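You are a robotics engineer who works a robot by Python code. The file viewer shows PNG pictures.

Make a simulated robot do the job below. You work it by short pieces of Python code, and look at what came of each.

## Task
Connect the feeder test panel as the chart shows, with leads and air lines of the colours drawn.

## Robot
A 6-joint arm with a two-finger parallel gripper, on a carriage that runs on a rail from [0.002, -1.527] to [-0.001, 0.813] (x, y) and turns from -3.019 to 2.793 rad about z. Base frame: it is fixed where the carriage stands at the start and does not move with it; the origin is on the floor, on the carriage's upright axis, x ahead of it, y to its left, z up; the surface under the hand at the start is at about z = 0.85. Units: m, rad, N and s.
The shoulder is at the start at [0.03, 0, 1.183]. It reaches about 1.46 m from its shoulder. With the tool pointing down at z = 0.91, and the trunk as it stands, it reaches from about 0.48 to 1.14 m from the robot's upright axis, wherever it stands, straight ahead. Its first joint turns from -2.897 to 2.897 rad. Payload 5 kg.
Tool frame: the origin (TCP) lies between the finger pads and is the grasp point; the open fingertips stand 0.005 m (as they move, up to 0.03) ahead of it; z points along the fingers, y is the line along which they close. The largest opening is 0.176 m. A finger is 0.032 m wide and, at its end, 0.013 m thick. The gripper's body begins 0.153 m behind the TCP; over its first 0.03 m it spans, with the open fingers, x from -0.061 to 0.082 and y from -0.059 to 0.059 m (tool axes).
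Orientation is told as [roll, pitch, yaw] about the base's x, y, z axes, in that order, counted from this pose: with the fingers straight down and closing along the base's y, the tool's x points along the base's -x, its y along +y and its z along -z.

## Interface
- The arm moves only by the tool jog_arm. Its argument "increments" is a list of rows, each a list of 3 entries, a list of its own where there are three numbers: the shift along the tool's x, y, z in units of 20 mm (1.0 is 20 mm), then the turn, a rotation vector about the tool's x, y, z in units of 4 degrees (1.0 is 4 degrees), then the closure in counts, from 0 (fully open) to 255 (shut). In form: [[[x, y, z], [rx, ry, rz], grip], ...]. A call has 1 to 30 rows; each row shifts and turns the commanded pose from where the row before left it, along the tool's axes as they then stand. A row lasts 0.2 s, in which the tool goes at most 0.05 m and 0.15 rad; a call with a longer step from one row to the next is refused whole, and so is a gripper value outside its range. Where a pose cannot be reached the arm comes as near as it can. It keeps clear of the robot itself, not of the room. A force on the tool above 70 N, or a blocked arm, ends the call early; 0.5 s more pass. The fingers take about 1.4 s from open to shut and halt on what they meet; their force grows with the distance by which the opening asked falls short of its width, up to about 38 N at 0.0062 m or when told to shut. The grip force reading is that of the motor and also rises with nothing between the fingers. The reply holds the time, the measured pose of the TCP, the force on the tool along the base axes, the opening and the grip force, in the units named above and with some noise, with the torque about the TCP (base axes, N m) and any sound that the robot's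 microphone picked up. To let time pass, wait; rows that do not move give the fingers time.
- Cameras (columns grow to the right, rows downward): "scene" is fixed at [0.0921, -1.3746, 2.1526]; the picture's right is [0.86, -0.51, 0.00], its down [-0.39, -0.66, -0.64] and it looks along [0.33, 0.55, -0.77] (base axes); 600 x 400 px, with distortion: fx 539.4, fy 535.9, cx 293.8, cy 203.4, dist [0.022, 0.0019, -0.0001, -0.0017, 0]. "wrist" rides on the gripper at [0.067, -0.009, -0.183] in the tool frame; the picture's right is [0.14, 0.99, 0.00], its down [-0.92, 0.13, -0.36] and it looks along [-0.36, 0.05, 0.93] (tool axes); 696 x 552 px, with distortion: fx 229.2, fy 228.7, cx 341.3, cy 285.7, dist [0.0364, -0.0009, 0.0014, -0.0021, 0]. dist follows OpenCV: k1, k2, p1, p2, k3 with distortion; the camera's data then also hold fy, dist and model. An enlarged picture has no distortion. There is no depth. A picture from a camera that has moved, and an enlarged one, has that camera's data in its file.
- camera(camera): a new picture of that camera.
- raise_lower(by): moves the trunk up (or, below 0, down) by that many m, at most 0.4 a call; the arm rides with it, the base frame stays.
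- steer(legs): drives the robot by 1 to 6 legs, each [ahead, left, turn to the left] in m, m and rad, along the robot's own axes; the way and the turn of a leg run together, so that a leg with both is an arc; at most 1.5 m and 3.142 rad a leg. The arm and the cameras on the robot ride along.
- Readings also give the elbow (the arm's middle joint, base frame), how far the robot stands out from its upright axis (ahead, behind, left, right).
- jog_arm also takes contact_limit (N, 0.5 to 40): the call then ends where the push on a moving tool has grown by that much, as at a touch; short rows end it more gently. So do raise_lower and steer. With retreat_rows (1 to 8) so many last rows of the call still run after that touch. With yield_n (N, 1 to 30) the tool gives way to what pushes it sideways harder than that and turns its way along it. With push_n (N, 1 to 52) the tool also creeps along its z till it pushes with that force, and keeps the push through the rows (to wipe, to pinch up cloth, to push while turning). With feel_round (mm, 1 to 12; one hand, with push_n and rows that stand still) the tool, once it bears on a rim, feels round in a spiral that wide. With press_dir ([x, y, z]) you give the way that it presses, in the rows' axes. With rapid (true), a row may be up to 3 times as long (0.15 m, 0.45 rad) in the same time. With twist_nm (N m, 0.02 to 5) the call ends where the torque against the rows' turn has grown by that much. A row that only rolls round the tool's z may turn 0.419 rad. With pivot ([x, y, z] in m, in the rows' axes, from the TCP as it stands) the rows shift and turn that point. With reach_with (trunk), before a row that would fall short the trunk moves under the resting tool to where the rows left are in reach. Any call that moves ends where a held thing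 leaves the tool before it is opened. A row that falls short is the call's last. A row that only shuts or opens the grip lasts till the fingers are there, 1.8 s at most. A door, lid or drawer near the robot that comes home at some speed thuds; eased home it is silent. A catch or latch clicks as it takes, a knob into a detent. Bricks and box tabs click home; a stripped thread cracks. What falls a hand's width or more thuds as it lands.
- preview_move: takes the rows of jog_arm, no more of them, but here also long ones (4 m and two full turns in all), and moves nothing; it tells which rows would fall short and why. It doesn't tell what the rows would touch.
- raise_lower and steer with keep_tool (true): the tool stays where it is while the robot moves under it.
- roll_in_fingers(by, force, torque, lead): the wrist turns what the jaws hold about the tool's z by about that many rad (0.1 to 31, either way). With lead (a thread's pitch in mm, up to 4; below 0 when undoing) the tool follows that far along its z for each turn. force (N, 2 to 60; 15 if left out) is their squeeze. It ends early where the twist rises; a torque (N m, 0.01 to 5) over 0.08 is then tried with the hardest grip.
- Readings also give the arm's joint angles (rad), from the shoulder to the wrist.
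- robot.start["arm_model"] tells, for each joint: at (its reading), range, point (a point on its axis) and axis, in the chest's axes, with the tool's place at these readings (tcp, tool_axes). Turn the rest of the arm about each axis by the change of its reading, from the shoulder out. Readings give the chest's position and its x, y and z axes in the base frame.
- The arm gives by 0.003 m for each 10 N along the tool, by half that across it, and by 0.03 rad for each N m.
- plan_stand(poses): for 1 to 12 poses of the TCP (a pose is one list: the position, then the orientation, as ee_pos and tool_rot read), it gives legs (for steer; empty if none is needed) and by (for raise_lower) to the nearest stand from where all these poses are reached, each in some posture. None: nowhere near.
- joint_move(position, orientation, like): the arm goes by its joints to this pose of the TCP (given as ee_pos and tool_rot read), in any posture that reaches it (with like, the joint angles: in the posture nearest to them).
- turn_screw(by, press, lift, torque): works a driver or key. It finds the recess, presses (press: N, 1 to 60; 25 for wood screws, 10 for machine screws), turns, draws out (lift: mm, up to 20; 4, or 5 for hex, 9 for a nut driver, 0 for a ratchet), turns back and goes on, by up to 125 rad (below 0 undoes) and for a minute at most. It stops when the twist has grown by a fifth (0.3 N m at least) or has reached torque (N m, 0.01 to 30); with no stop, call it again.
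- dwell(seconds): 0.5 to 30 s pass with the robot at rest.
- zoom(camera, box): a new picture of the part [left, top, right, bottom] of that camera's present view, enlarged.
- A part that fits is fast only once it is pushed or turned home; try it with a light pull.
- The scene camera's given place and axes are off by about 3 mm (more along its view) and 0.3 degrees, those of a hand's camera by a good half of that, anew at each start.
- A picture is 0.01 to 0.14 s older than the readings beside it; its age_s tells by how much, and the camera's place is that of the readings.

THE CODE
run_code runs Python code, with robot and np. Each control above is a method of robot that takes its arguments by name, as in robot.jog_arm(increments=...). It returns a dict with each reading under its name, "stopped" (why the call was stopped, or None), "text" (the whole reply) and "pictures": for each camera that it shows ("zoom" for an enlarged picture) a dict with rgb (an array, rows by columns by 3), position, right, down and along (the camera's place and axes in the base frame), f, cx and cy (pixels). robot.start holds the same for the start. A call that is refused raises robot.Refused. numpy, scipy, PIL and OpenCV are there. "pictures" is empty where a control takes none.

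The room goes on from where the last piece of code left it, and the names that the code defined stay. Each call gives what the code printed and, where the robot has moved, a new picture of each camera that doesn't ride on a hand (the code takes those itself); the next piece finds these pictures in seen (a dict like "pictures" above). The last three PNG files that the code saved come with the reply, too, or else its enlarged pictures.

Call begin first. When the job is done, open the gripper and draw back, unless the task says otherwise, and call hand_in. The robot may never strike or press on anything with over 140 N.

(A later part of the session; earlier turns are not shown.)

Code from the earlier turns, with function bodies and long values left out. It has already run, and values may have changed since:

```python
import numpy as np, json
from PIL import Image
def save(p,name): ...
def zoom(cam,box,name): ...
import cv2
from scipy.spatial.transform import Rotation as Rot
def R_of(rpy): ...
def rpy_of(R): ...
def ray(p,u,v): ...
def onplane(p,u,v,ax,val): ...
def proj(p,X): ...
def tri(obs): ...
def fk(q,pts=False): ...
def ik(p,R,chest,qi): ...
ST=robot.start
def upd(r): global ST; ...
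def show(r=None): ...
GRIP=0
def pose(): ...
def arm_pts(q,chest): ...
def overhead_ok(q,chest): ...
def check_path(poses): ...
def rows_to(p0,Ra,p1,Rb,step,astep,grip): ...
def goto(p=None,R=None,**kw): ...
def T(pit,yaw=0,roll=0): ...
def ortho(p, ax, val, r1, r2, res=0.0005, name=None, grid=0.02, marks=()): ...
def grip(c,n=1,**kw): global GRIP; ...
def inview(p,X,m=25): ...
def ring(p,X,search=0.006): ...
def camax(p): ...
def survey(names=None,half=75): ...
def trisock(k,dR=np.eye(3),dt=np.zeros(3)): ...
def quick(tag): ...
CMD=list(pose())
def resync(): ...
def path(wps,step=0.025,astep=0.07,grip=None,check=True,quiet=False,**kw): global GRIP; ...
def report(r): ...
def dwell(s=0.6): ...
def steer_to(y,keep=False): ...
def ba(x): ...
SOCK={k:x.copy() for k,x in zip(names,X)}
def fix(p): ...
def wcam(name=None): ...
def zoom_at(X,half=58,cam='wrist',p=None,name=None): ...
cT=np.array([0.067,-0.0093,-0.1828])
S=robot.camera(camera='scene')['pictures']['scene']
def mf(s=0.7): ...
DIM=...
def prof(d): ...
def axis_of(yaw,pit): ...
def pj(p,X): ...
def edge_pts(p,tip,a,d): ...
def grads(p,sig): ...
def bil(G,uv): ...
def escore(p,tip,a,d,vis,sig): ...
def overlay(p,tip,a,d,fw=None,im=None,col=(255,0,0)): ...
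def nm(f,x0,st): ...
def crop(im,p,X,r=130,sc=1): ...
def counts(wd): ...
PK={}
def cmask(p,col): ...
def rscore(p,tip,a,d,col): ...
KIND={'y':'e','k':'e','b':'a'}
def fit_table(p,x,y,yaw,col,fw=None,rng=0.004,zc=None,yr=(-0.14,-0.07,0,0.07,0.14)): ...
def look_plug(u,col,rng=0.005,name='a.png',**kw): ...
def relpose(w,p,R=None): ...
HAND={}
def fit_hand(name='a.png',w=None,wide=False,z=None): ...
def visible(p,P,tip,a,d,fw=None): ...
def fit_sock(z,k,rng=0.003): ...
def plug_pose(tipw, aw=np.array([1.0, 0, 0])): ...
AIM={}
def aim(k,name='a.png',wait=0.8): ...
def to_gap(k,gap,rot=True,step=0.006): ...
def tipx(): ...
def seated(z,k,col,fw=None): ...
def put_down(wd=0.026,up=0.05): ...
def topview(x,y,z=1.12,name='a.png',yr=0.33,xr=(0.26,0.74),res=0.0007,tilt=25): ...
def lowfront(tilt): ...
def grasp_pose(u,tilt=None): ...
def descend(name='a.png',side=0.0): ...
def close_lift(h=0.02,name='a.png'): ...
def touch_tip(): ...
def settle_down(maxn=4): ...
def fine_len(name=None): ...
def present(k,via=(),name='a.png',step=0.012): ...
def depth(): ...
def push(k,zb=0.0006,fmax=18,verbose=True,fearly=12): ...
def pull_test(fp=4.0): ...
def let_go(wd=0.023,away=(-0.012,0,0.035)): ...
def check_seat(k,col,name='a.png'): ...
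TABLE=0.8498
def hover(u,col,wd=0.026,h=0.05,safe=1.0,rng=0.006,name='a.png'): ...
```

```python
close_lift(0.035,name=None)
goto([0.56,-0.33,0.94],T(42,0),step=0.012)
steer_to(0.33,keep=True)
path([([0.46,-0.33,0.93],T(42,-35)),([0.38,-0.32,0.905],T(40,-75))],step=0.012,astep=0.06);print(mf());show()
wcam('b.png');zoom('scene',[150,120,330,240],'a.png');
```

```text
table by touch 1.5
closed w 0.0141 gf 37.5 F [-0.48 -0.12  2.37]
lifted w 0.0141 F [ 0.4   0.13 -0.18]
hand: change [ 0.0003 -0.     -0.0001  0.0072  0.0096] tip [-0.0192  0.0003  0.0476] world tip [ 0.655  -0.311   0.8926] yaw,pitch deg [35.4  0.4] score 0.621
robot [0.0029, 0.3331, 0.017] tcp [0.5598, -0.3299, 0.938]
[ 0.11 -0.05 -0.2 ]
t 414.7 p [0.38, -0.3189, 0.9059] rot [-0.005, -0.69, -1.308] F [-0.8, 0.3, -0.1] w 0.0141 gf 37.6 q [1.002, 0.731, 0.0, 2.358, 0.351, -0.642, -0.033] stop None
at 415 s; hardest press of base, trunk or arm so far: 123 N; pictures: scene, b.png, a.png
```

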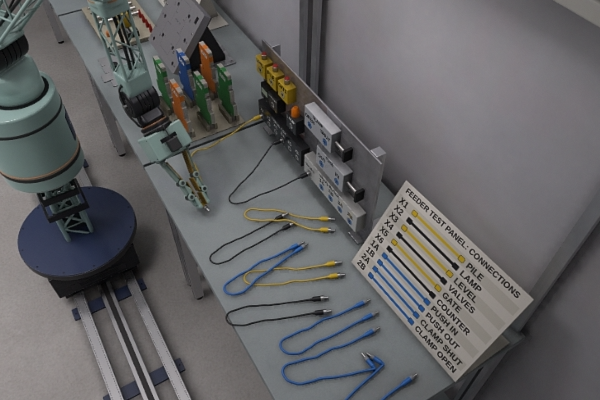

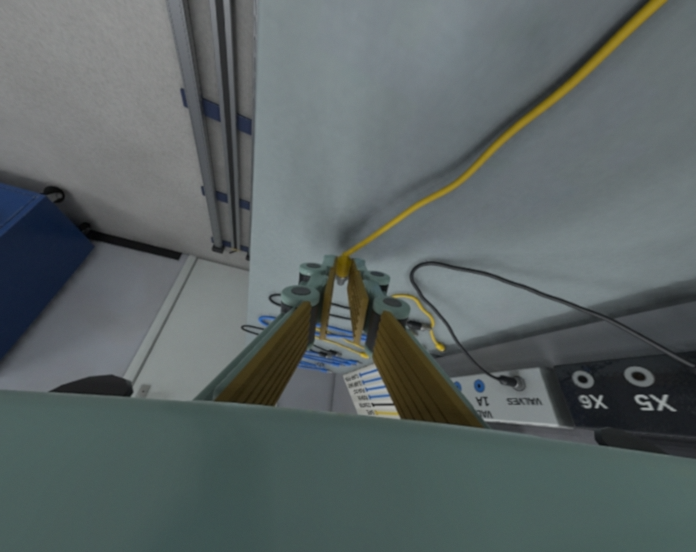

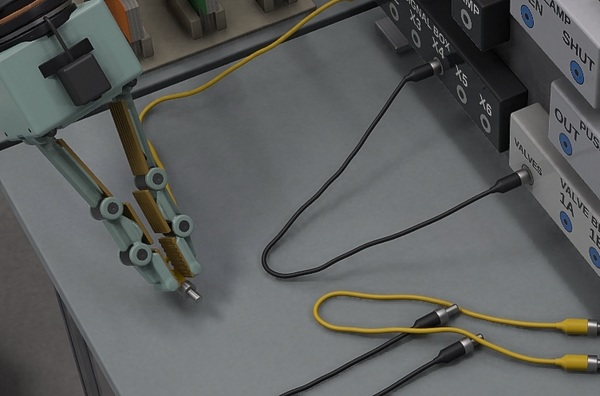

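```python
def put_down(wd=0.026,up=0.05):
    p=CMD[0].copy();low=lowfront(np.degrees(np.arccos(-CMD[1][2,2])))[0]
    r=goto([p[0],p[1],TABLE+low+0.010],step=0.008)
    r=goto([p[0],p[1],TABLE+low-0.0005],step=0.002,contact_limit=3,quiet=True);print('down',ST['ee_pos'],mf(0.5))
    r=grip(counts(wd));report(r);dwell(0.5);goto(CMD[0]+[0,0,up],step=0.01)
goto([0.36,-0.31,0.90],step=0.008);put_down();dwell(2)
path([([0.42,-0.33,1.02],T(45,-40)),([0.52,-0.36,1.08],T(40,0))])
w=topview(0.53,-0.36,1.14,'a.png',tilt=18,yr=0.33,xr=(0.28,0.74),res=0.0007)
```

```text
down [0.3605, -0.3113, 0.8836] [ 0.2   0.18 -0.38]
at 430 s; hardest press of base, trunk or arm so far: 123 N; pictures: scene, a.png
```

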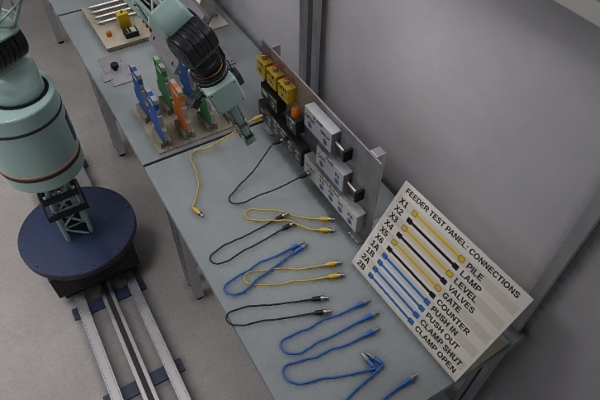

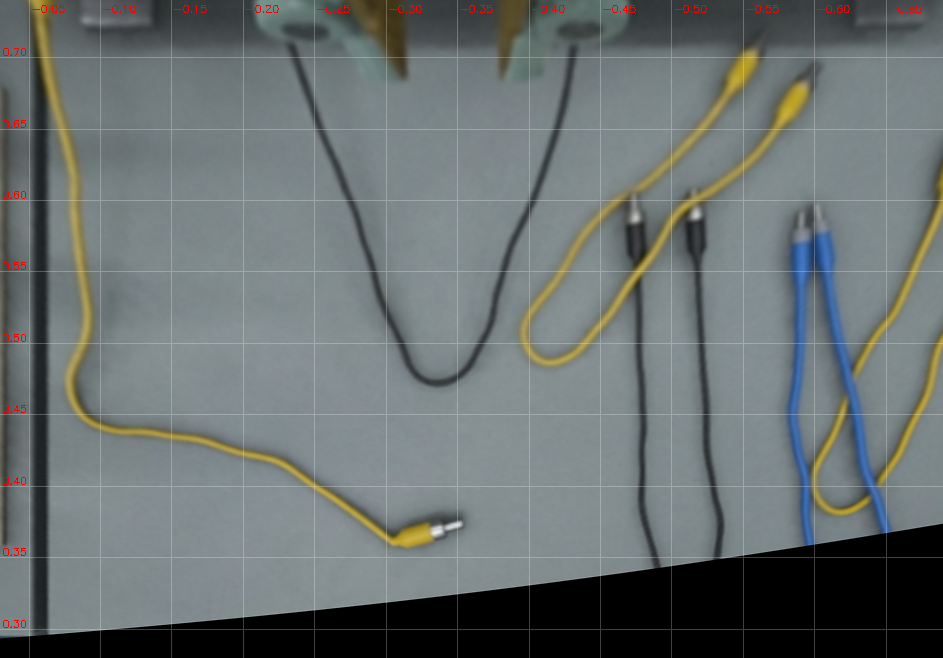

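```python
goto([0.55,-0.42,1.08],T(45));steer_to(-0.05,keep=False) if False else None
steer_to(0.0,keep=True)
u=hover([0.667,-0.584,np.radians(-36)],'y',0.023,safe=1.0,h=0.06,name='b.png');assert PK['sc']>0.45
descend('a.png');fine_len('a.png')
```

```text
robot [0.0019, -0.005, 0.015] tcp [0.5499, -0.4227, 1.0822]
q [0.798, 0.719, 0.0, 2.142, -0.239, -0.424, 0.099]
plug [ 0.6669 -0.5842 -0.5719  0.0167] score 0.667 region 1.0
plug [ 0.6659 -0.5858 -0.5685  0.0137] score 0.697 region 1.0
down [0.6558, -0.577, 0.8827] F [-0.04  0.21  0.64] touch True
  deeper [0.6558, -0.577, 0.8827] [-0.04  0.17 -0.1 ]
  deeper [0.6558, -0.577, 0.8826] [-0.53  0.    3.  ]
plug [ 0.6669 -0.5835 -0.5672  0.0074] score 0.699 region 1.0
lengthwise error mm -1.6
plug [ 0.6663 -0.5835 -0.5686  0.0101] score 0.706 region 1.0
now -0.1 [-0.51  0.34  1.99]
at 454 s; hardest press of base, trunk or arm so far: 123 N; pictures: scene, b.png, a.png
```

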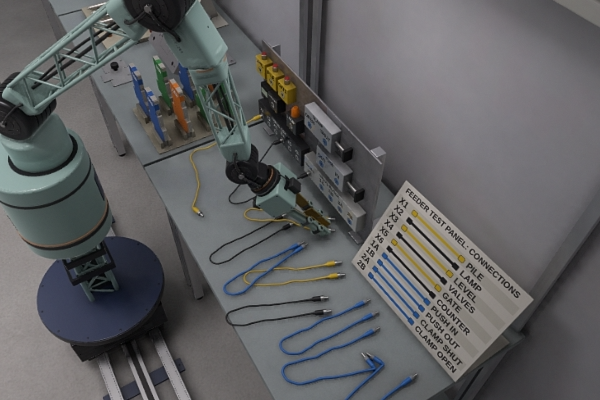

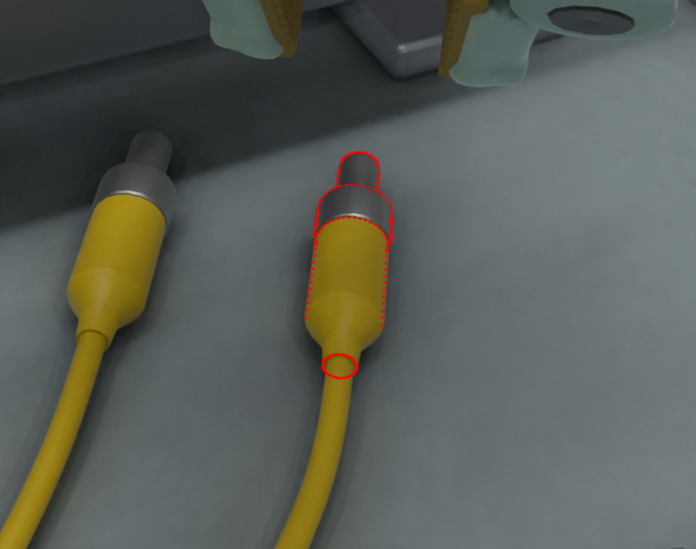

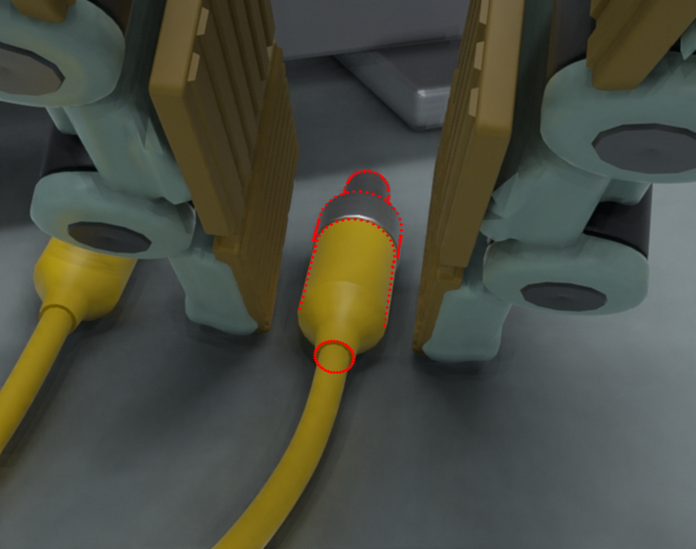

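```python
close_lift(name=None)
path([([0.62,-0.57,0.98],T(44,-20)),([0.60,-0.54,1.12],T(48,-5)),([0.60,-0.53,1.28],T(50)),([0.60,-0.53,1.42],T(50))],step=0.014);dwell(1.5);show();print(ST['elbow'])
fit_hand(None)
zoom('scene',[170,40,410,290],'a.png');
```

```text
table by touch 0.2
closed w 0.0136 gf 38.0 F [ 0.17 -0.12  0.19]
lifted w 0.0136 F [-0.1   0.01 -0.5 ]
hand: change [ 0.0007  0.     -0.     -0.0016  0.0038] tip [-0.0202  0.0002  0.0481] world tip [ 0.6933 -0.6022  0.8784] yaw,pitch deg [-32.4   0.7] score 0.639
t 467.6 p [0.6008, -0.533, 1.4191] rot [0.007, -0.877, -0.003] F [0.4, 0.0, -0.2] w 0.0136 gf 37.6 q [1.056, 0.208, 0.0, 1.826, -2.114, -0.89, 1.504] stop None
[0.1244, -0.1547, 1.8032]
hand: change [ 0.0001  0.     -0.0001  0.0047 -0.0043] tip [-0.0201  0.      0.0481] world tip [ 0.649  -0.533   1.4055] yaw,pitch deg [ 0.2 10.3] score 0.731
at 469 s; hardest press of base, trunk or arm so far: 123 N; pictures: scene, a.png
```

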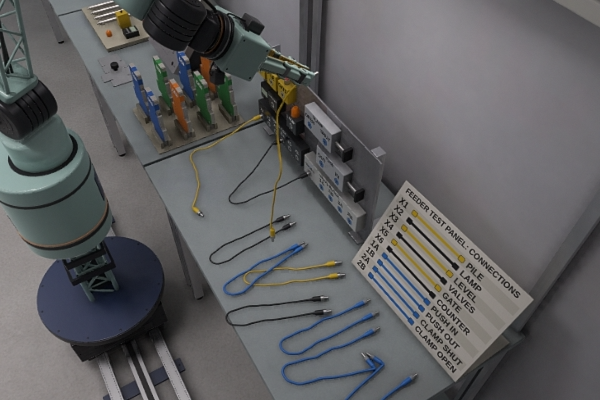

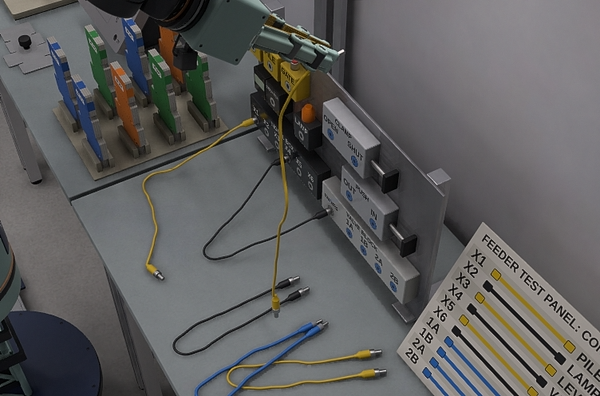

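```python
for yy in (-0.51,-0.53,-0.55): print(onplane(S,273,241,1,yy))
path([([0.60,-0.53,1.46],T(50)),([0.46,-0.53,1.46],T(50))],step=0.008);dwell(1.5)
steer_to(0.36);dwell(2);show();print(ST['elbow'])
zoom('scene',[120,0,360,260],'a.png');
```

```text
[ 0.5262 -0.51    0.8208]
[ 0.5161 -0.53    0.8516]
[ 0.5061 -0.55    0.8824]
pose off [-0.0022 -0.0047 -0.0001]
robot [-0.0017, 0.3634, 0.022] tcp [0.4591, -0.1699, 1.4606]
t 483.9 p [0.459, -0.1699, 1.4606] rot [0.008, -0.873, 0.004] F [0.9, -0.2, -0.6] w 0.0136 gf 38.3 q [1.276, 0.106, 0.0, 1.871, -2.171, -1.093, 1.431] stop None
[0.0641, 0.2576, 1.816]
at 484 s; hardest press of base, trunk or arm so far: 123 N; pictures: scene, a.png
```

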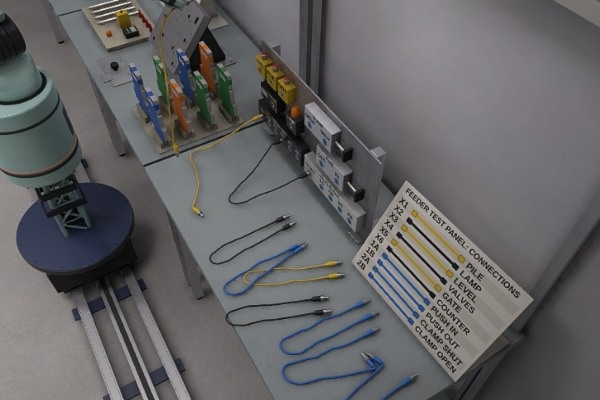

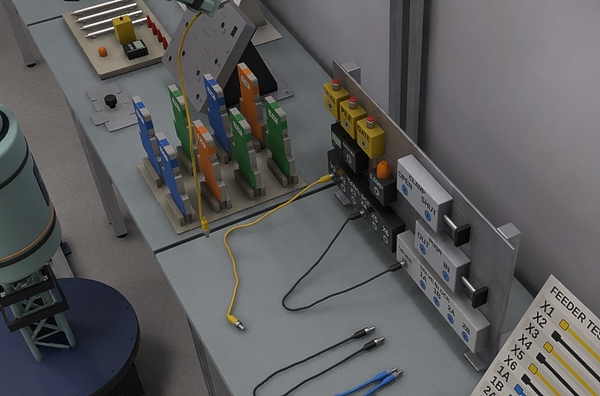

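```python
S1=dict(S);S1['position']=np.array(S['position'])-[0.6008,-0.533,1.4191];S2=dict(S);S2['position']=np.array(S['position'])-np.array(ST['ee_pos'])
print('tip',tri([(S1,273,241),(S2,178,157)]))
path([([0.43,-0.11,1.45],T(50)),([0.43,-0.11,1.40],T(50))],step=0.006);dwell(1)
path([([0.42,-0.19,1.35],T(50)),([0.42,-0.26,1.27],T(50)),([0.47,-0.30,1.18],T(47)),([0.54,-0.28,1.09],T(44)),([0.59,-0.23,1.02],T(42))],step=0.010);dwell(0.6)
zoom('scene',[150,110,330,230],'b.png');wcam('a.png');
```

```text
tip (array([-0.1083, -0.0722, -0.4386]), [0.0179, 0.0179])
at 505 s; hardest press of base, trunk or arm so far: 123 N; pictures: scene, b.png, a.png
```

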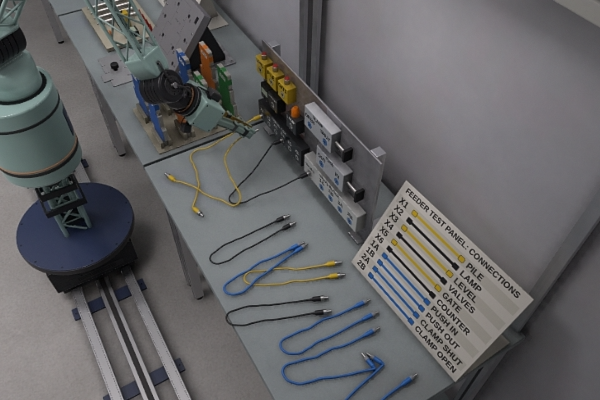

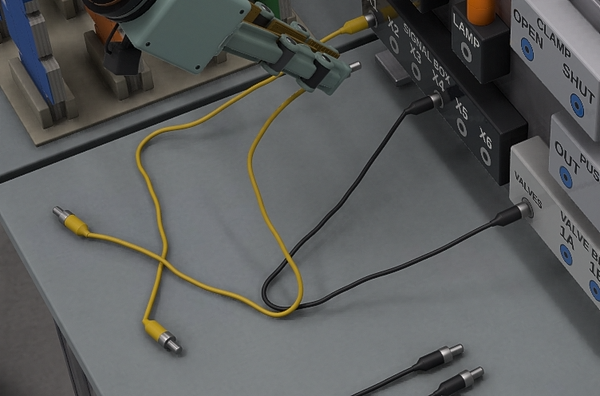

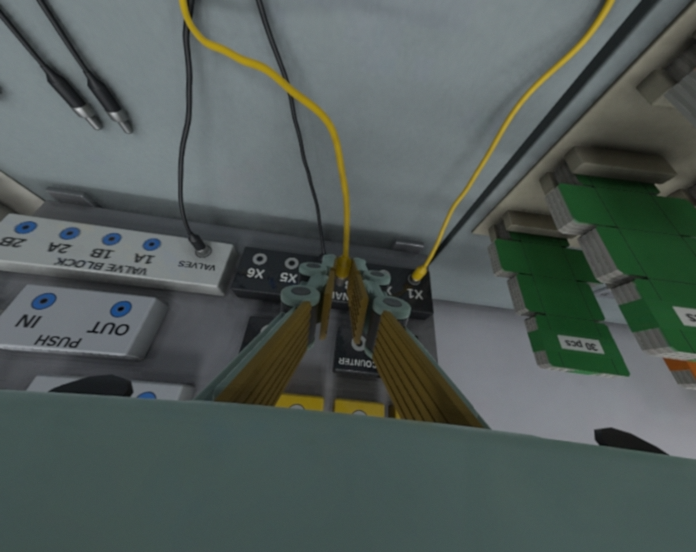

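```python
def plug_in(k,via=(),name='a.png'):
    e=present(k,via,name='b.png')
    assert AIM['sc']>0.3 and HAND['sc']>0.45 and np.linalg.norm(e[1:])<0.001,'poor aim'
    if push(k,zb=0,verbose=False) and pull_test(): let_go();check_seat(k,HAND['col'],name);return True
    return False
plug_in('X3')
```

```text
hand: change [ 0.0001 -0.0001  0.     -0.0118 -0.0026] tip [-0.0205 -0.0001  0.0478] world tip [ 0.6871 -0.2042  0.9361] yaw,pitch deg [0.2 0.5] score 0.643
aim X3: seen-known [ 0.  -0.   0.5] score 0.62 socket-tip mm [22.9 -1.4 -0. ]
hand: change [-0.      0.      0.      0.001   0.0006] tip [-0.0205 -0.0001  0.0478] world tip [ 0.7054 -0.205   0.9356] yaw,pitch deg [0.2 0.1] score 0.67
aim X3: seen-known [ 0.  -0.8  0.1] score 0.59 socket-tip mm [ 4.6 -1.3  0.1]
hand: change [-0.      0.      0.0001 -0.0011 -0.0003] tip [-0.0205 -0.0001  0.0479] world tip [ 0.7051 -0.2067  0.9353] yaw,pitch deg [0.1 0.1] score 0.686
aim X3: seen-known [ 0.  -0.5 -0.5] score 0.57 socket-tip mm [ 4.9  0.6 -0.2]
hand: change [ 0.     -0.      0.      0.0008  0.0001] tip [-0.0205 -0.0001  0.0479] world tip [ 0.7051 -0.2067  0.9353] yaw,pitch deg [0.1 0. ] score 0.688
aim X3: seen-known [ 0.  -0.5 -0.5] score 0.58 socket-tip mm [ 4.9  0.7 -0.2]
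hand: change [ 0.      0.      0.     -0.0017 -0.0018] tip [-0.0205 -0.0001  0.0479] world tip [ 0.7047 -0.2065  0.9352] yaw,pitch deg [0.  0.1] score 0.676
aim X3: seen-known [ 0.  -0.6 -0.6] score 0.58 socket-tip mm [ 5.3  0.3 -0.1]
[-2.   1.3  0.5] F[-0.3  0.  -0.3] 
[-1.7  1.  -0.7] F[-2.2  0.6 -0.4] 
[-1.   0.2 -0.5] F[-7.2 -0.4 -0.4] 
[0.2 0.6 0.4] F[-9.7  0.3  0.1] 
[-1.3  2.  -0.4] F[-13.9   0.2  -0.6]
at 519 s; hardest press of base, trunk or arm so far: 123 N; pictures: scene, b.png
```

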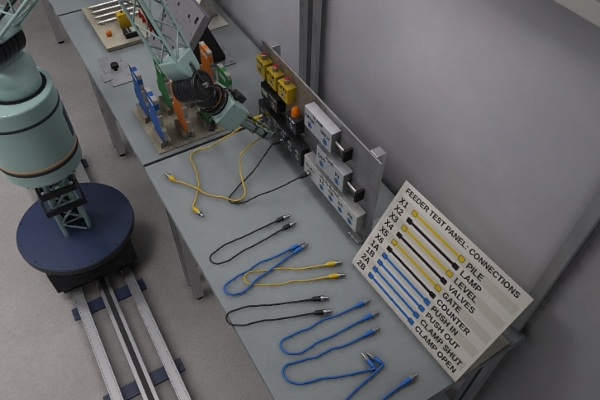

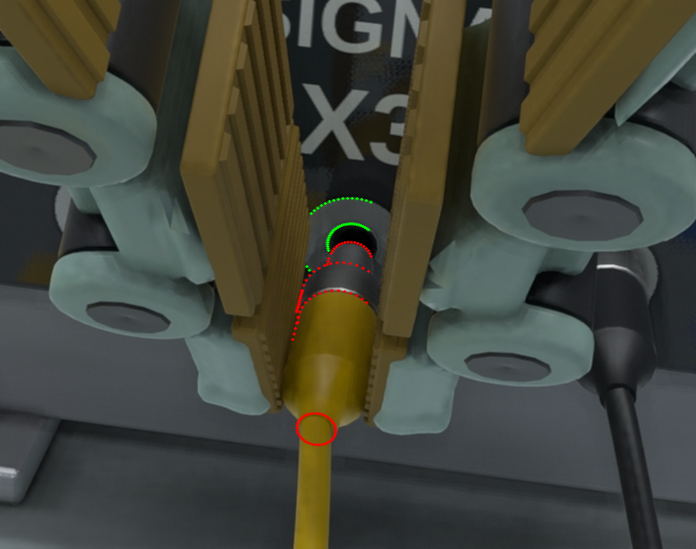

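```python
aim('X3','a.png')
goto(CMD[0]-[0.007,0,0],step=0.003,check=False);print(mf());aim('X3','b.png')
```

```text
hand: change [-0.0013 -0.0002 -0.     -0.1271  0.0102] tip [-0.0219  0.      0.0445] world tip [ 0.7078 -0.204   0.9383] yaw,pitch deg [0.6 6.7] score 0.6
aim X3: seen-known [0.  1.3 0.3] score 0.58 socket-tip mm [ 2.2 -0.2 -2.4]
[-0.18 -0.16 -0.43]
hand: change [-0.0004 -0.0001 -0.     -0.0395 -0.0002] tip [-0.0223 -0.0001  0.0434] world tip [ 0.7065 -0.2055  0.9397] yaw,pitch deg [0.4 9.8] score 0.619
aim X3: seen-known [ 0.  -0.1  1. ] score 0.59 socket-tip mm [ 3.4 -0.1 -3.1]
at 523 s; hardest press of base, trunk or arm so far: 123 N; pictures: scene, a.png, b.png
```

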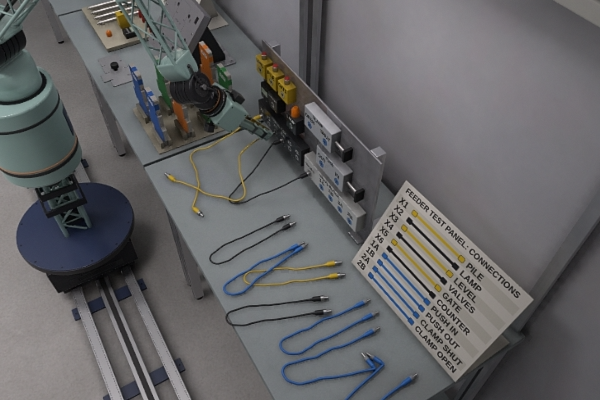

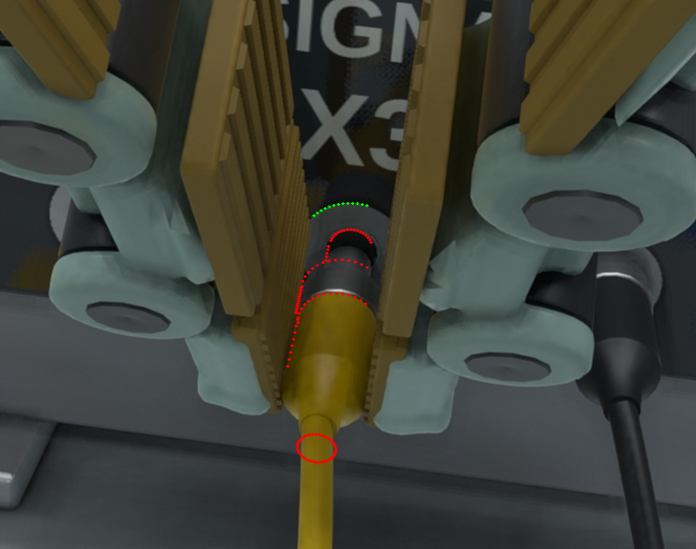

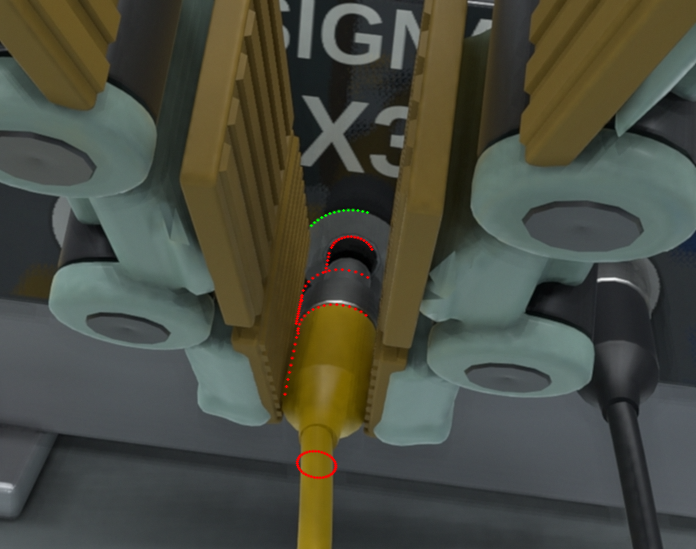

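```python
goto(CMD[0]-[0.014,0,0],step=0.005,check=False);dwell(0.8)
HAND['tip']=np.array([-0.0205,-0.0001,0.0479]);HAND['a']=np.array([-0.766,0,0.643])
def fit_hand(name='a.png',w=None,wide=False,z=None,stiff=0.0):
    w=w or wcam();col=HAND['col'];d=DIM[KIND[col]];t0_,a0=HAND['tip'],HAND['a'];c0=t0_-a0*0.036
    z=z or zoom_at(w['pt']+w['Rt']@(t0_-a0*0.012),p=w);Rt,pt=z['Rt'],z['pt'];fw=2*d['rb']-0.0003
    vr=c0-cT;vr/=np.linalg.norm(vr);ey=np.array([0,1.,0]);eu=np.cross(vr,ey);eu/=np.linalg.norm(eu)
    def mkt(v):
        a=Rot.from_rotvec(ey*v[3]).apply(a0)+ey*v[4];a/=np.linalg.norm(a);return c0+eu*v[0]+ey*v[1]+vr*v[2]+a*0.036,a
    def mk(v): t,a=mkt(v);return pt+Rt@t,Rt@a
    def F(v,vis,sg): t,a=mk(v);return -escore(z,t,a,d,vis,sg)-0.2*rscore(z,t,a,d,col)+0.01*(v[2]/0.001)**2+stiff*(v[3]**2+(v[0]/0.02)**2)
    v=np.zeros(5);vis=visible(z,edge_pts(z,*mk(v),d)[0],*mk(v),d,fw)
    c=sorted((F(np.array([i,j,0,k,l]),vis,3.5),i,j,0,k,l) for i in np.arange(-3,3.1,0.75)/1000 for j in (-0.001,0,0.001) for k in (np.arange(-0.45,0.46,0.03) if wide else np.arange(-0.12,0.121,0.03)) for l in (-0.03,0,0.03))
    best=None
    for cc in c[:3]+[(0,0,0,0,0,0)]:
        v=np.array(cc[1:],float)
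        for sg in (3.0,1.3):
            vis=visible(z,edge_pts(z,*mk(v),d)[0],*mk(v),d,fw);v,f=nm(lambda v:F(v,vis,sg),v,[.0004,.0003,.0004,.015,.015])
        if best is None or f<best[1]: best=(v,f)
    v=best[0];t,a=mkt(v);tw,aw=mk(v);HAND.update(tip=t,a=a,w=w,z=z,tw=tw,aw=aw,sc=-best[1],dv=v)
    im=overlay(z,tw,aw,d,fw)[::-1,::-1];HAND['im']=im
    if name: Image.fromarray(im).save(name)
    print('hand: dpitch',round(np.degrees(v[3]),1),'tip',t,'yaw,pitch',np.degrees([np.arctan2(aw[1],aw[0]),np.arcsin(aw[2])]).round(1),'score',round(-best[1],2))
def aim(k,name='a.png',wait=0.8,stiff=0.0):
    dwell(wait);w=wcam();z=zoom_at(w['pt']+w['Rt']@(HAND['tip']-HAND['a']*0.005),p=w);fit_hand(None,w,z=z,stiff=stiff)
    Y,sc,P=fit_sock(z,k);im=np.ascontiguousarray(HAND['im'][::-1,::-1])
    if Y is None or sc<0.15: print('socket not seen',sc);Y=SOCK[k]
    else:
        for u,v in pj(z,P): cv2.circle(im,(int(round(u*16)),int(round(v*16))),14,(0,255,0),-1,cv2.LINE_AA,4)
    e=Y-HAND['tw'];AIM.update(Y=Y,e=e,w=w,sc=sc,im=im[::-1,::-1],crop=crop(im,z,HAND['tw'],170))
    if name: Image.fromarray(AIM['im']).save(name)
    print(f'aim {k}: seen-known',((Y-SOCK[k])*1000).round(1),'score',round(sc,2),'socket-tip mm',(e*1000).round(1));return e
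aim('X3','a.png')
zoom_at(SOCK['X3'],half=30,cam='scene',name='b.png');
```

```text
hand: dpitch 0.6 tip [-0.0197  0.0003  0.0483] yaw,pitch [ 0.6 -1.2] score 0.64
aim X3: seen-known [0.  0.2 0.2] score 0.61 socket-tip mm [16.9 -0.9  1.5]
at 526 s; hardest press of base, trunk or arm so far: 123 N; pictures: scene, a.png, b.png
```

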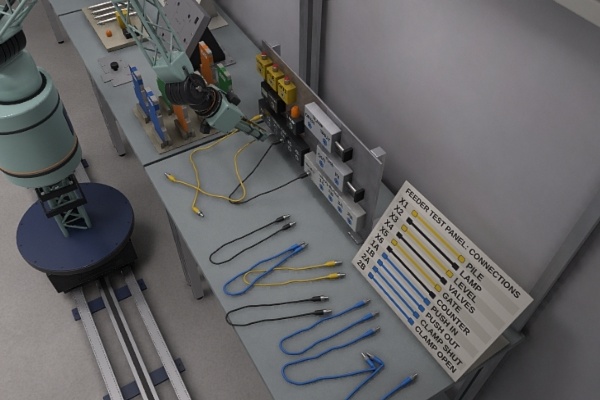

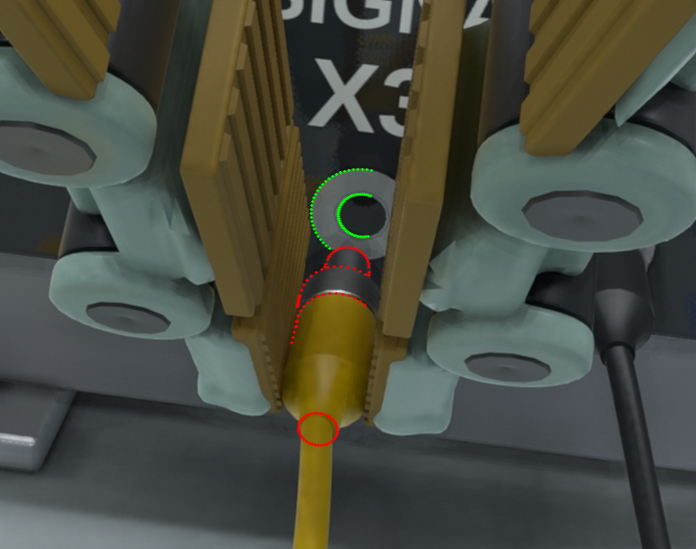

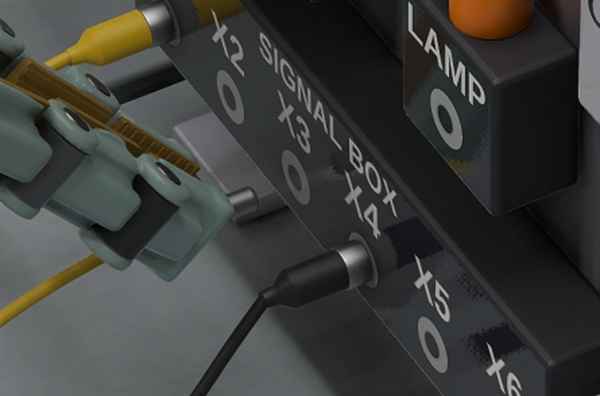

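```python
def deepen(dd):
    v=HAND['tip']-cT;HAND['tip']=HAND['tip']+v/np.linalg.norm(v)*dd
def nudge(v):
    v=np.array(v,float);r=upd(robot.jog_arm(increments=[[(CMD[1].T@v/0.02).tolist(),[0,0,0],GRIP]]));CMD[0]=CMD[0]+v
    r2=upd(robot.dwell(seconds=0.5));h=[l for l in (r['text']+'\n'+r2['text']).split('\n') if l.startswith('heard')]
    if r['stopped']: print('STOPPED',r['stopped']);resync()
    return np.array(r2['mean force']),h
def rim_offset(k,name=None):
    w=wcam();z=zoom_at(w['pt']+w['Rt']@(HAND['tip']-HAND['a']*0.005),p=w)
    HAND['tw']=z['pt']+z['Rt']@HAND['tip'];HAND['aw']=z['Rt']@HAND['a'];Y,sc,P=fit_sock(z,k)
    if Y is None: return None
    v=HAND['tw']-z['position'];t=z['position']+v*(Y[0]-z['position'][0])/v[0]
    if name:
        im=overlay(z,HAND['tw'],HAND['aw'],DIM[KIND[HAND['col']]],0.013)
        for a_,b_ in pj(z,P): cv2.circle(im,(int(a_),int(b_)),1,(0,255,0),-1)
        Image.fromarray(im[::-1,::-1]).save(name)
    print('  on rim: hole-tip mm',((Y-t)*1000).round(1),'score',round(sc,2));return Y-t
def push(k,zb=0.0,fmax=19,verbose=False,fearly=6.5,tries=3):
    goto(CMD[0]+[max(0,AIM['e'][0]-0.003),0,zb],check=False);snap=False;log=[];PK['snap']=False
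    for i in range(60):
        f,h=nudge([0.0015,0,0]);d=depth();snap|=any('snap' in l or 'click' in l for l in h)
        log.append(f'{d.round(1)} F{f.round(1)} {h if h else ""}')
        if snap and f[0]<-15: break
        if f[0]<-fmax or np.linalg.norm(f[1:])>12: break
        if f[0]<-fearly and d[0]<1.5:
            print(' | '.join(log[-3:]));log=[];e=rim_offset(k,'c.png');tries-=1
            if e is None or tries<0 or np.linalg.norm(e)>0.005: nudge([-0.005,0,0]);return False
            if np.linalg.norm(e)<0.0005 and fearly<10: fearly+=3;continue
            nudge([-0.0035,0,0]);nudge([0,e[1],e[2]])
    print('\n'.join(log if verbose or not snap else log[-4:]));PK['snap']=snap;return snap
deepen(0.001)
aim('X3',None);to_gap('X3',0.005);e=aim('X3','b.png',stiff=10)
for i in range(3):
    if np.linalg.norm(e[1:])<0.0005: break
    goto(CMD[0]+[0,e[1],e[2]],check=False);e=aim('X3','b.png',stiff=10)
if push('X3',verbose=True) and pull_test(): let_go();check_seat('X3','y')
```

```text
hand: dpitch 0.0 tip [-0.0199  0.0005  0.0492] yaw,pitch [ 0.8 -1.2] score 0.64
aim X3: seen-known [0.  0.2 0.2] score 0.61 socket-tip mm [16.2 -1.1  2. ]
hand: dpitch -0.3 tip [-0.02    0.0003  0.049 ] yaw,pitch [-0.1  0.4] score 0.67
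aim X3: seen-known [ 0.  -0.   0.2] score 0.63 socket-tip mm [ 5.3  0.4 -0.3]
[-1.6  0.1  0.7] F[-0.2  0.2 -0.2] 
[-0.4 -1.   0.8] F[ 0.3  0.  -0.3] 
[ 1.7 -1.3  0.8] F[-0.5  0.5 -0.1] 
[ 1.6 -0.2  0.5] F[-2.4  1.1  0.4] 
[ 3.   0.8 -0.7] F[-2.5  2.2  0.7] 
[ 3.5 -0.1  0.4] F[-3.8  1.5 -0.1] 
[6.9 0.8 1.3] F[-3.1  1.4  0.2] 
[ 6.6 -0.7 -0.3] F[-3.8  0.8  0.5] 
[ 7.7 -0.6  0.1] F[-6.   2.   0.6] 
[ 8.3 -0.6  0.1] F[-7.9  1.9  1.8] 
[10.4  0.   0.3] F[-9.3  2.5  2.1] 
[10.4 -0.2 -0.8] F[-9.3  1.   0.4] 
[13.5 -0.8 -0.4] F[-8.3  1.6 -0.2] ['heard: snap']
[13.9  0.1 -0.8] F[-8.7  1.6  3.2] 
[15.2  0.  -0.6] F[-12.4   2.9   1.6] 
[15.  -1.2  0.3] F[-15.8   4.5   0.6] 
pull: [16.2  0.3 -0.1] F[-9.5  1.8 -0.1] | [15.8 -0.9  1.4] F[ 0.2  3.4 -0.1] | [13.2 -0.5 -0.9] F[4.6 2.9 1.6] HOLDS
released [-0.13  0.2   0.28] [0.   0.05 0.17]
seat X3 [ 0.0133 -0.0006 -0.0162 -0.0031] 0.67
at 554 s; hardest press of base, trunk or arm so far: 123 N; pictures: scene, b.png, a.png
```

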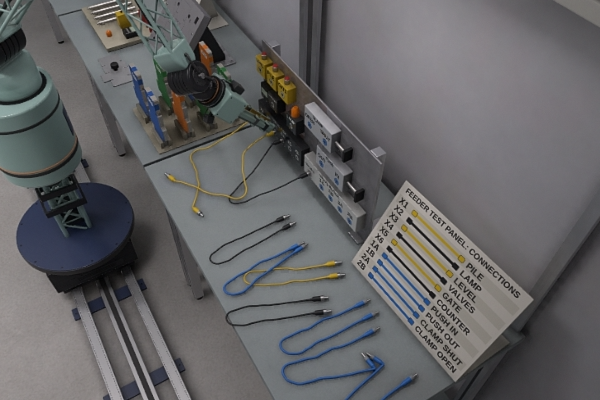

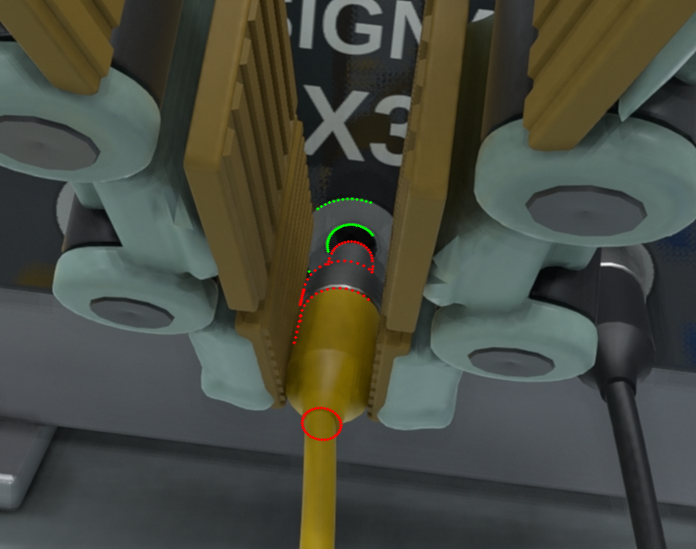

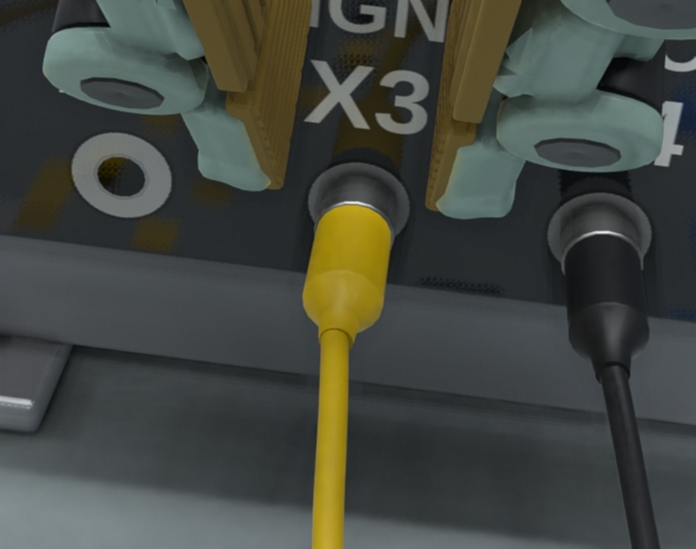

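```python
goto([0.60,-0.24,1.05],T(45));steer_to(0.10)
def pick(u,col,wd=0.023,safe=1.0,h=0.055,side=0.0,rng=0.006):
    u=hover(u,col,wd,h=h,safe=safe,name='b.png',rng=rng);assert PK['sc']>0.48,'plug not found'
    descend('a.png',side);fine_len('a.png')
pick([0.570,-0.476,0.0],'k')
```

```text
robot [0.0035, 0.0969, 0.021] tcp [0.5996, -0.5034, 1.048]
q [1.093, 0.735, 0.0, 2.101, -1.459, -0.611, 0.48]
plug [ 0.5736 -0.4817 -0.0183  0.0196] score 0.652 region 0.9
plug [ 0.5748 -0.4814 -0.0149  0.0166] score 0.657 region 0.99
down [0.5598, -0.4799, 0.8823] F [ 0.06 -0.05  0.77] touch True
  deeper [0.5598, -0.4799, 0.8821] [0.41 0.45 2.65]
plug [ 0.5711 -0.4814 -0.0188  0.0077] score 0.636 region 0.93
lengthwise error mm -2.5
plug [ 0.5711 -0.4811 -0.0149  0.0064] score 0.648 region 0.93
now 0.1 [ 0.16 -0.61  1.34]
at 569 s; hardest press of base, trunk or arm so far: 123 N; pictures: scene, b.png, a.png
```

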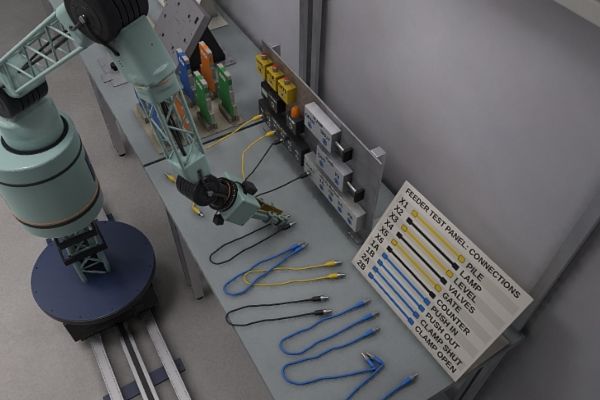

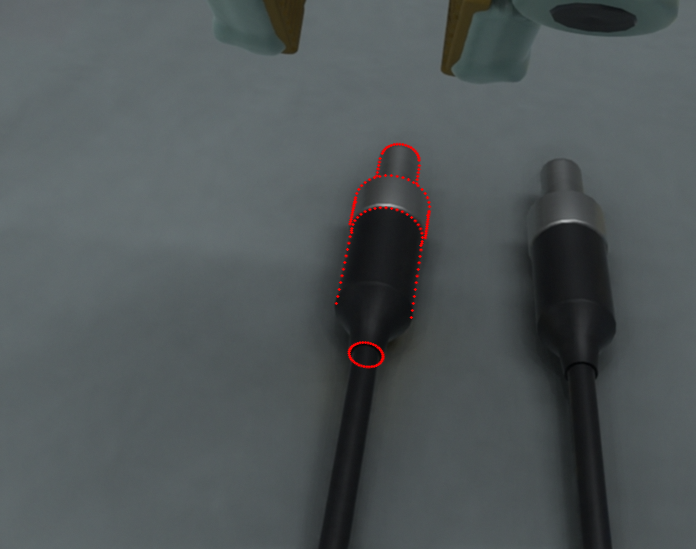

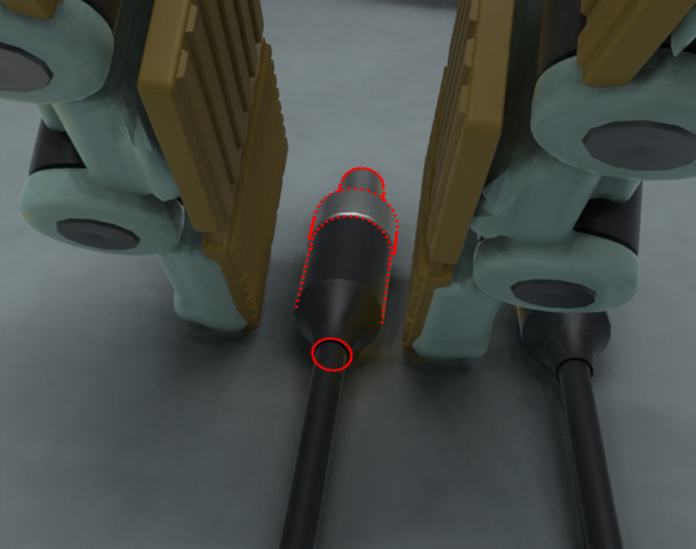

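```python
close_lift(name=None)
goto([0.52,-0.49,1.02],T(44),step=0.014);steer_to(0.27,keep=True)
path([([0.50,-0.50,1.2],T(48)),([0.48,-0.51,1.43],T(50))],step=0.012);dwell(1.5)
zoom('scene',[130,40,370,290],'b.png')
path([([0.475,-0.50,1.395],T(50)),([0.465,-0.41,1.35],T(50)),([0.46,-0.32,1.27],T(50)),([0.47,-0.22,1.18],T(47)),([0.53,-0.17,1.09],T(44)),([0.59,-0.16,1.02],T(42))],step=0.010);dwell(0.6)
zoom('scene',[150,110,360,250],'a.png');
```

```text
table by touch -0.3
closed w 0.0137 gf 37.3 F [-0.01 -0.45  1.36]
lifted w 0.0137 F [ 0.21  0.06 -0.34]
hand: dpitch -0.6 tip [-0.0207  0.0005  0.0479] yaw,pitch [0.1 0.8] score 0.72
robot [0.0008, 0.27, 0.018] tcp [0.5205, -0.487, 1.0216]
at 604 s; hardest press of base, trunk or arm so far: 123 N; pictures: scene, b.png, a.png
```

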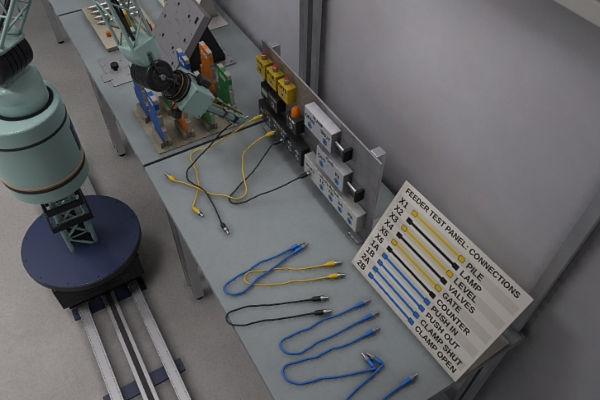

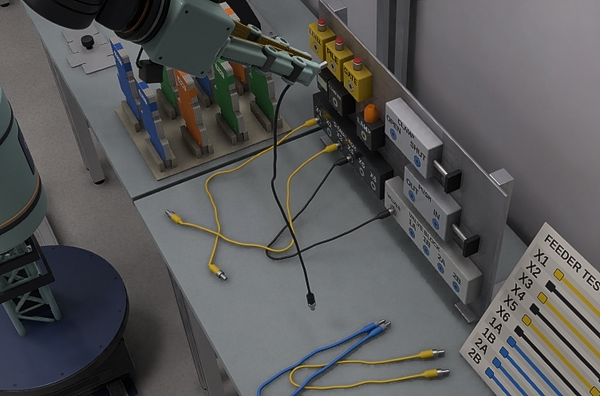

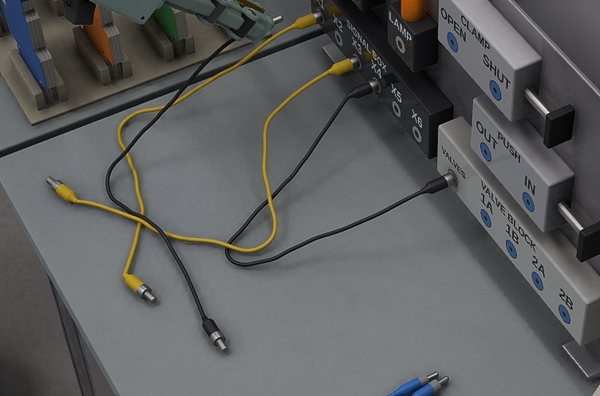

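```python
def present(k,via=(),name='a.png',step=0.012):
    p,R=plug_pose(SOCK[k]-[0.022,0,0])
    path([(v,R) for v in via]+[(p-[0.02,0,0],R),(p,R)],step=step,astep=0.05)
    aim(k,name);assert AIM['sc']>0.3 and np.linalg.norm(AIM['e'][1:])<0.006 and HAND['sc']>0.45,'poor first aim'
    to_gap(k,0.006);e=aim(k,name,stiff=10)
    for i in range(3):
        if np.linalg.norm(e[1:])<0.0005: break
        goto(CMD[0]+[0,e[1],e[2]],check=False);e=aim(k,name,stiff=10)
    return e
deepen(0.0005)
plug_in('X2')
```

```text
hand: dpitch -0.1 tip [-0.0209  0.0003  0.0484] yaw,pitch [-0.2  0.3] score 0.52
aim X2: seen-known [ 0.  -0.5  0.5] score 0.6 socket-tip mm [21.4 -0.1 -1. ]
hand: dpitch -0.2 tip [-0.0211  0.      0.0482] yaw,pitch [-0.1  0.1] score 0.54
aim X2: seen-known [ 0.  -1.2  0.4] score 0.59 socket-tip mm [5.6 0.4 1.2]
hand: dpitch 0.1 tip [-0.0211 -0.      0.0483] yaw,pitch [-0.2  0.1] score 0.56
aim X2: seen-known [ 0.   1.4 -1. ] score 0.59 socket-tip mm [ 7.4 -0.4 -0.8]
hand: dpitch -0.0 tip [-0.0211 -0.      0.0483] yaw,pitch [-0.2  0.1] score 0.55
aim X2: seen-known [ 0.   1.4 -1. ] score 0.58 socket-tip mm [ 7.4 -0.4 -0.9]
hand: dpitch 0.0 tip [-0.0211  0.      0.0483] yaw,pitch [-0.1  0. ] score 0.55
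aim X2: seen-known [ 0.  -0.4  0.6] score 0.6 socket-tip mm [7.2 0.1 0. ]
[12.3  0.2 -1.3] F[-8.9  0.6  0.1] ['heard: snap']
[13.1  1.4 -0.9] F[-8.6  1.7  0.3] 
[13.3  1.3 -1. ] F[-10.5   1.5   2.4] 
[14.1  0.6  0.2] F[-15.4   1.1   2.7] 
pull: [13.2  1.1  0.4] F[-10.2  -0.2   2.3] | [12.5 -0.1 -0.2] F[-1.2 -1.  -0.7] | [14.4  0.9 -1.1] F[ 4.4 -2.1 -0.2] HOLDS
released [ 0.11 -0.11  0.49] [-0.04 -0.09  0.03]
seat X2 [ 0.0136  0.0008  0.0095 -0.0137] 0.54
at 634 s; hardest press of base, trunk or arm so far: 123 N; pictures: scene, b.png, a.png
```

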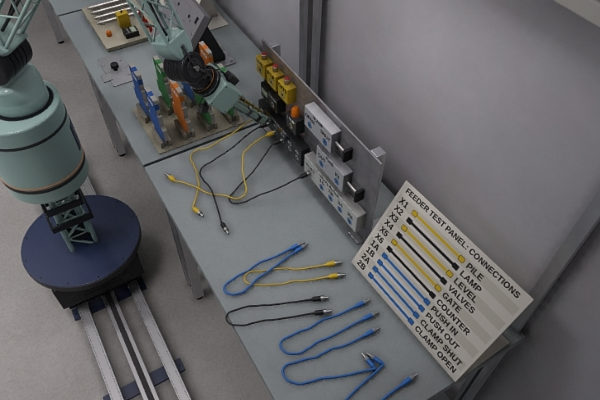

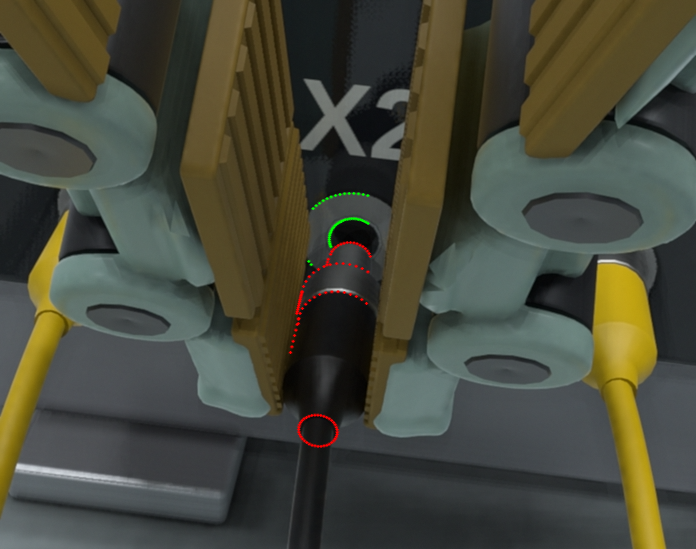

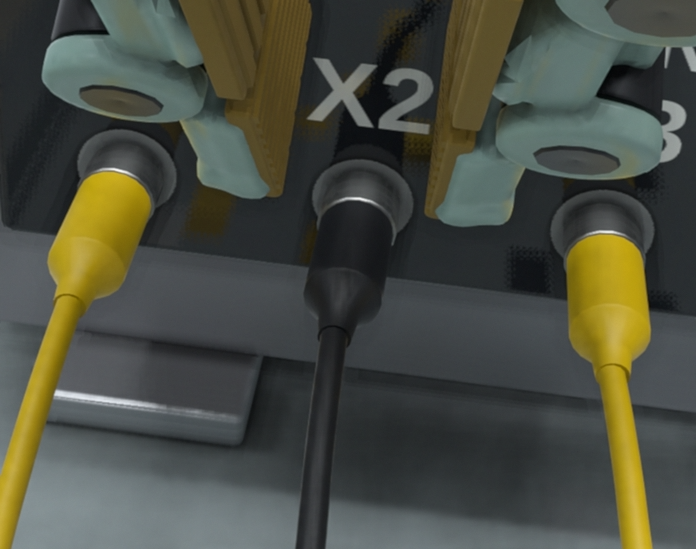

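```python
goto([0.60,-0.20,1.06],T(45));steer_to(-0.12)
pick([0.615,-0.696,np.radians(-20)],'y')
```

```text
robot [0.0028, -0.1099, 0.015] tcp [0.5999, -0.5835, 1.061]
q [0.958, 0.724, 0.0, 2.161, -0.84, -0.504, 0.304]
plug [ 0.619  -0.6961 -0.3244  0.0144] score 0.644 region 1.0
plug [ 0.6196 -0.6975 -0.3254  0.0201] score 0.642 region 1.0
down [0.6059, -0.6918, 0.8822] F [-0.39  0.17  0.17] touch True
  deeper [0.6059, -0.6918, 0.8821] [-0.02  0.13  2.71]
plug [ 0.6184 -0.6966 -0.3269  0.0206] score 0.65 region 1.0
lengthwise error mm -1.4
plug [ 0.6193 -0.6957 -0.3275  0.0182] score 0.659 region 1.0
now 0.3 [-0.6   0.45  1.68]
at 650 s; hardest press of base, trunk or arm so far: 123 N; pictures: scene, b.png, a.png
```

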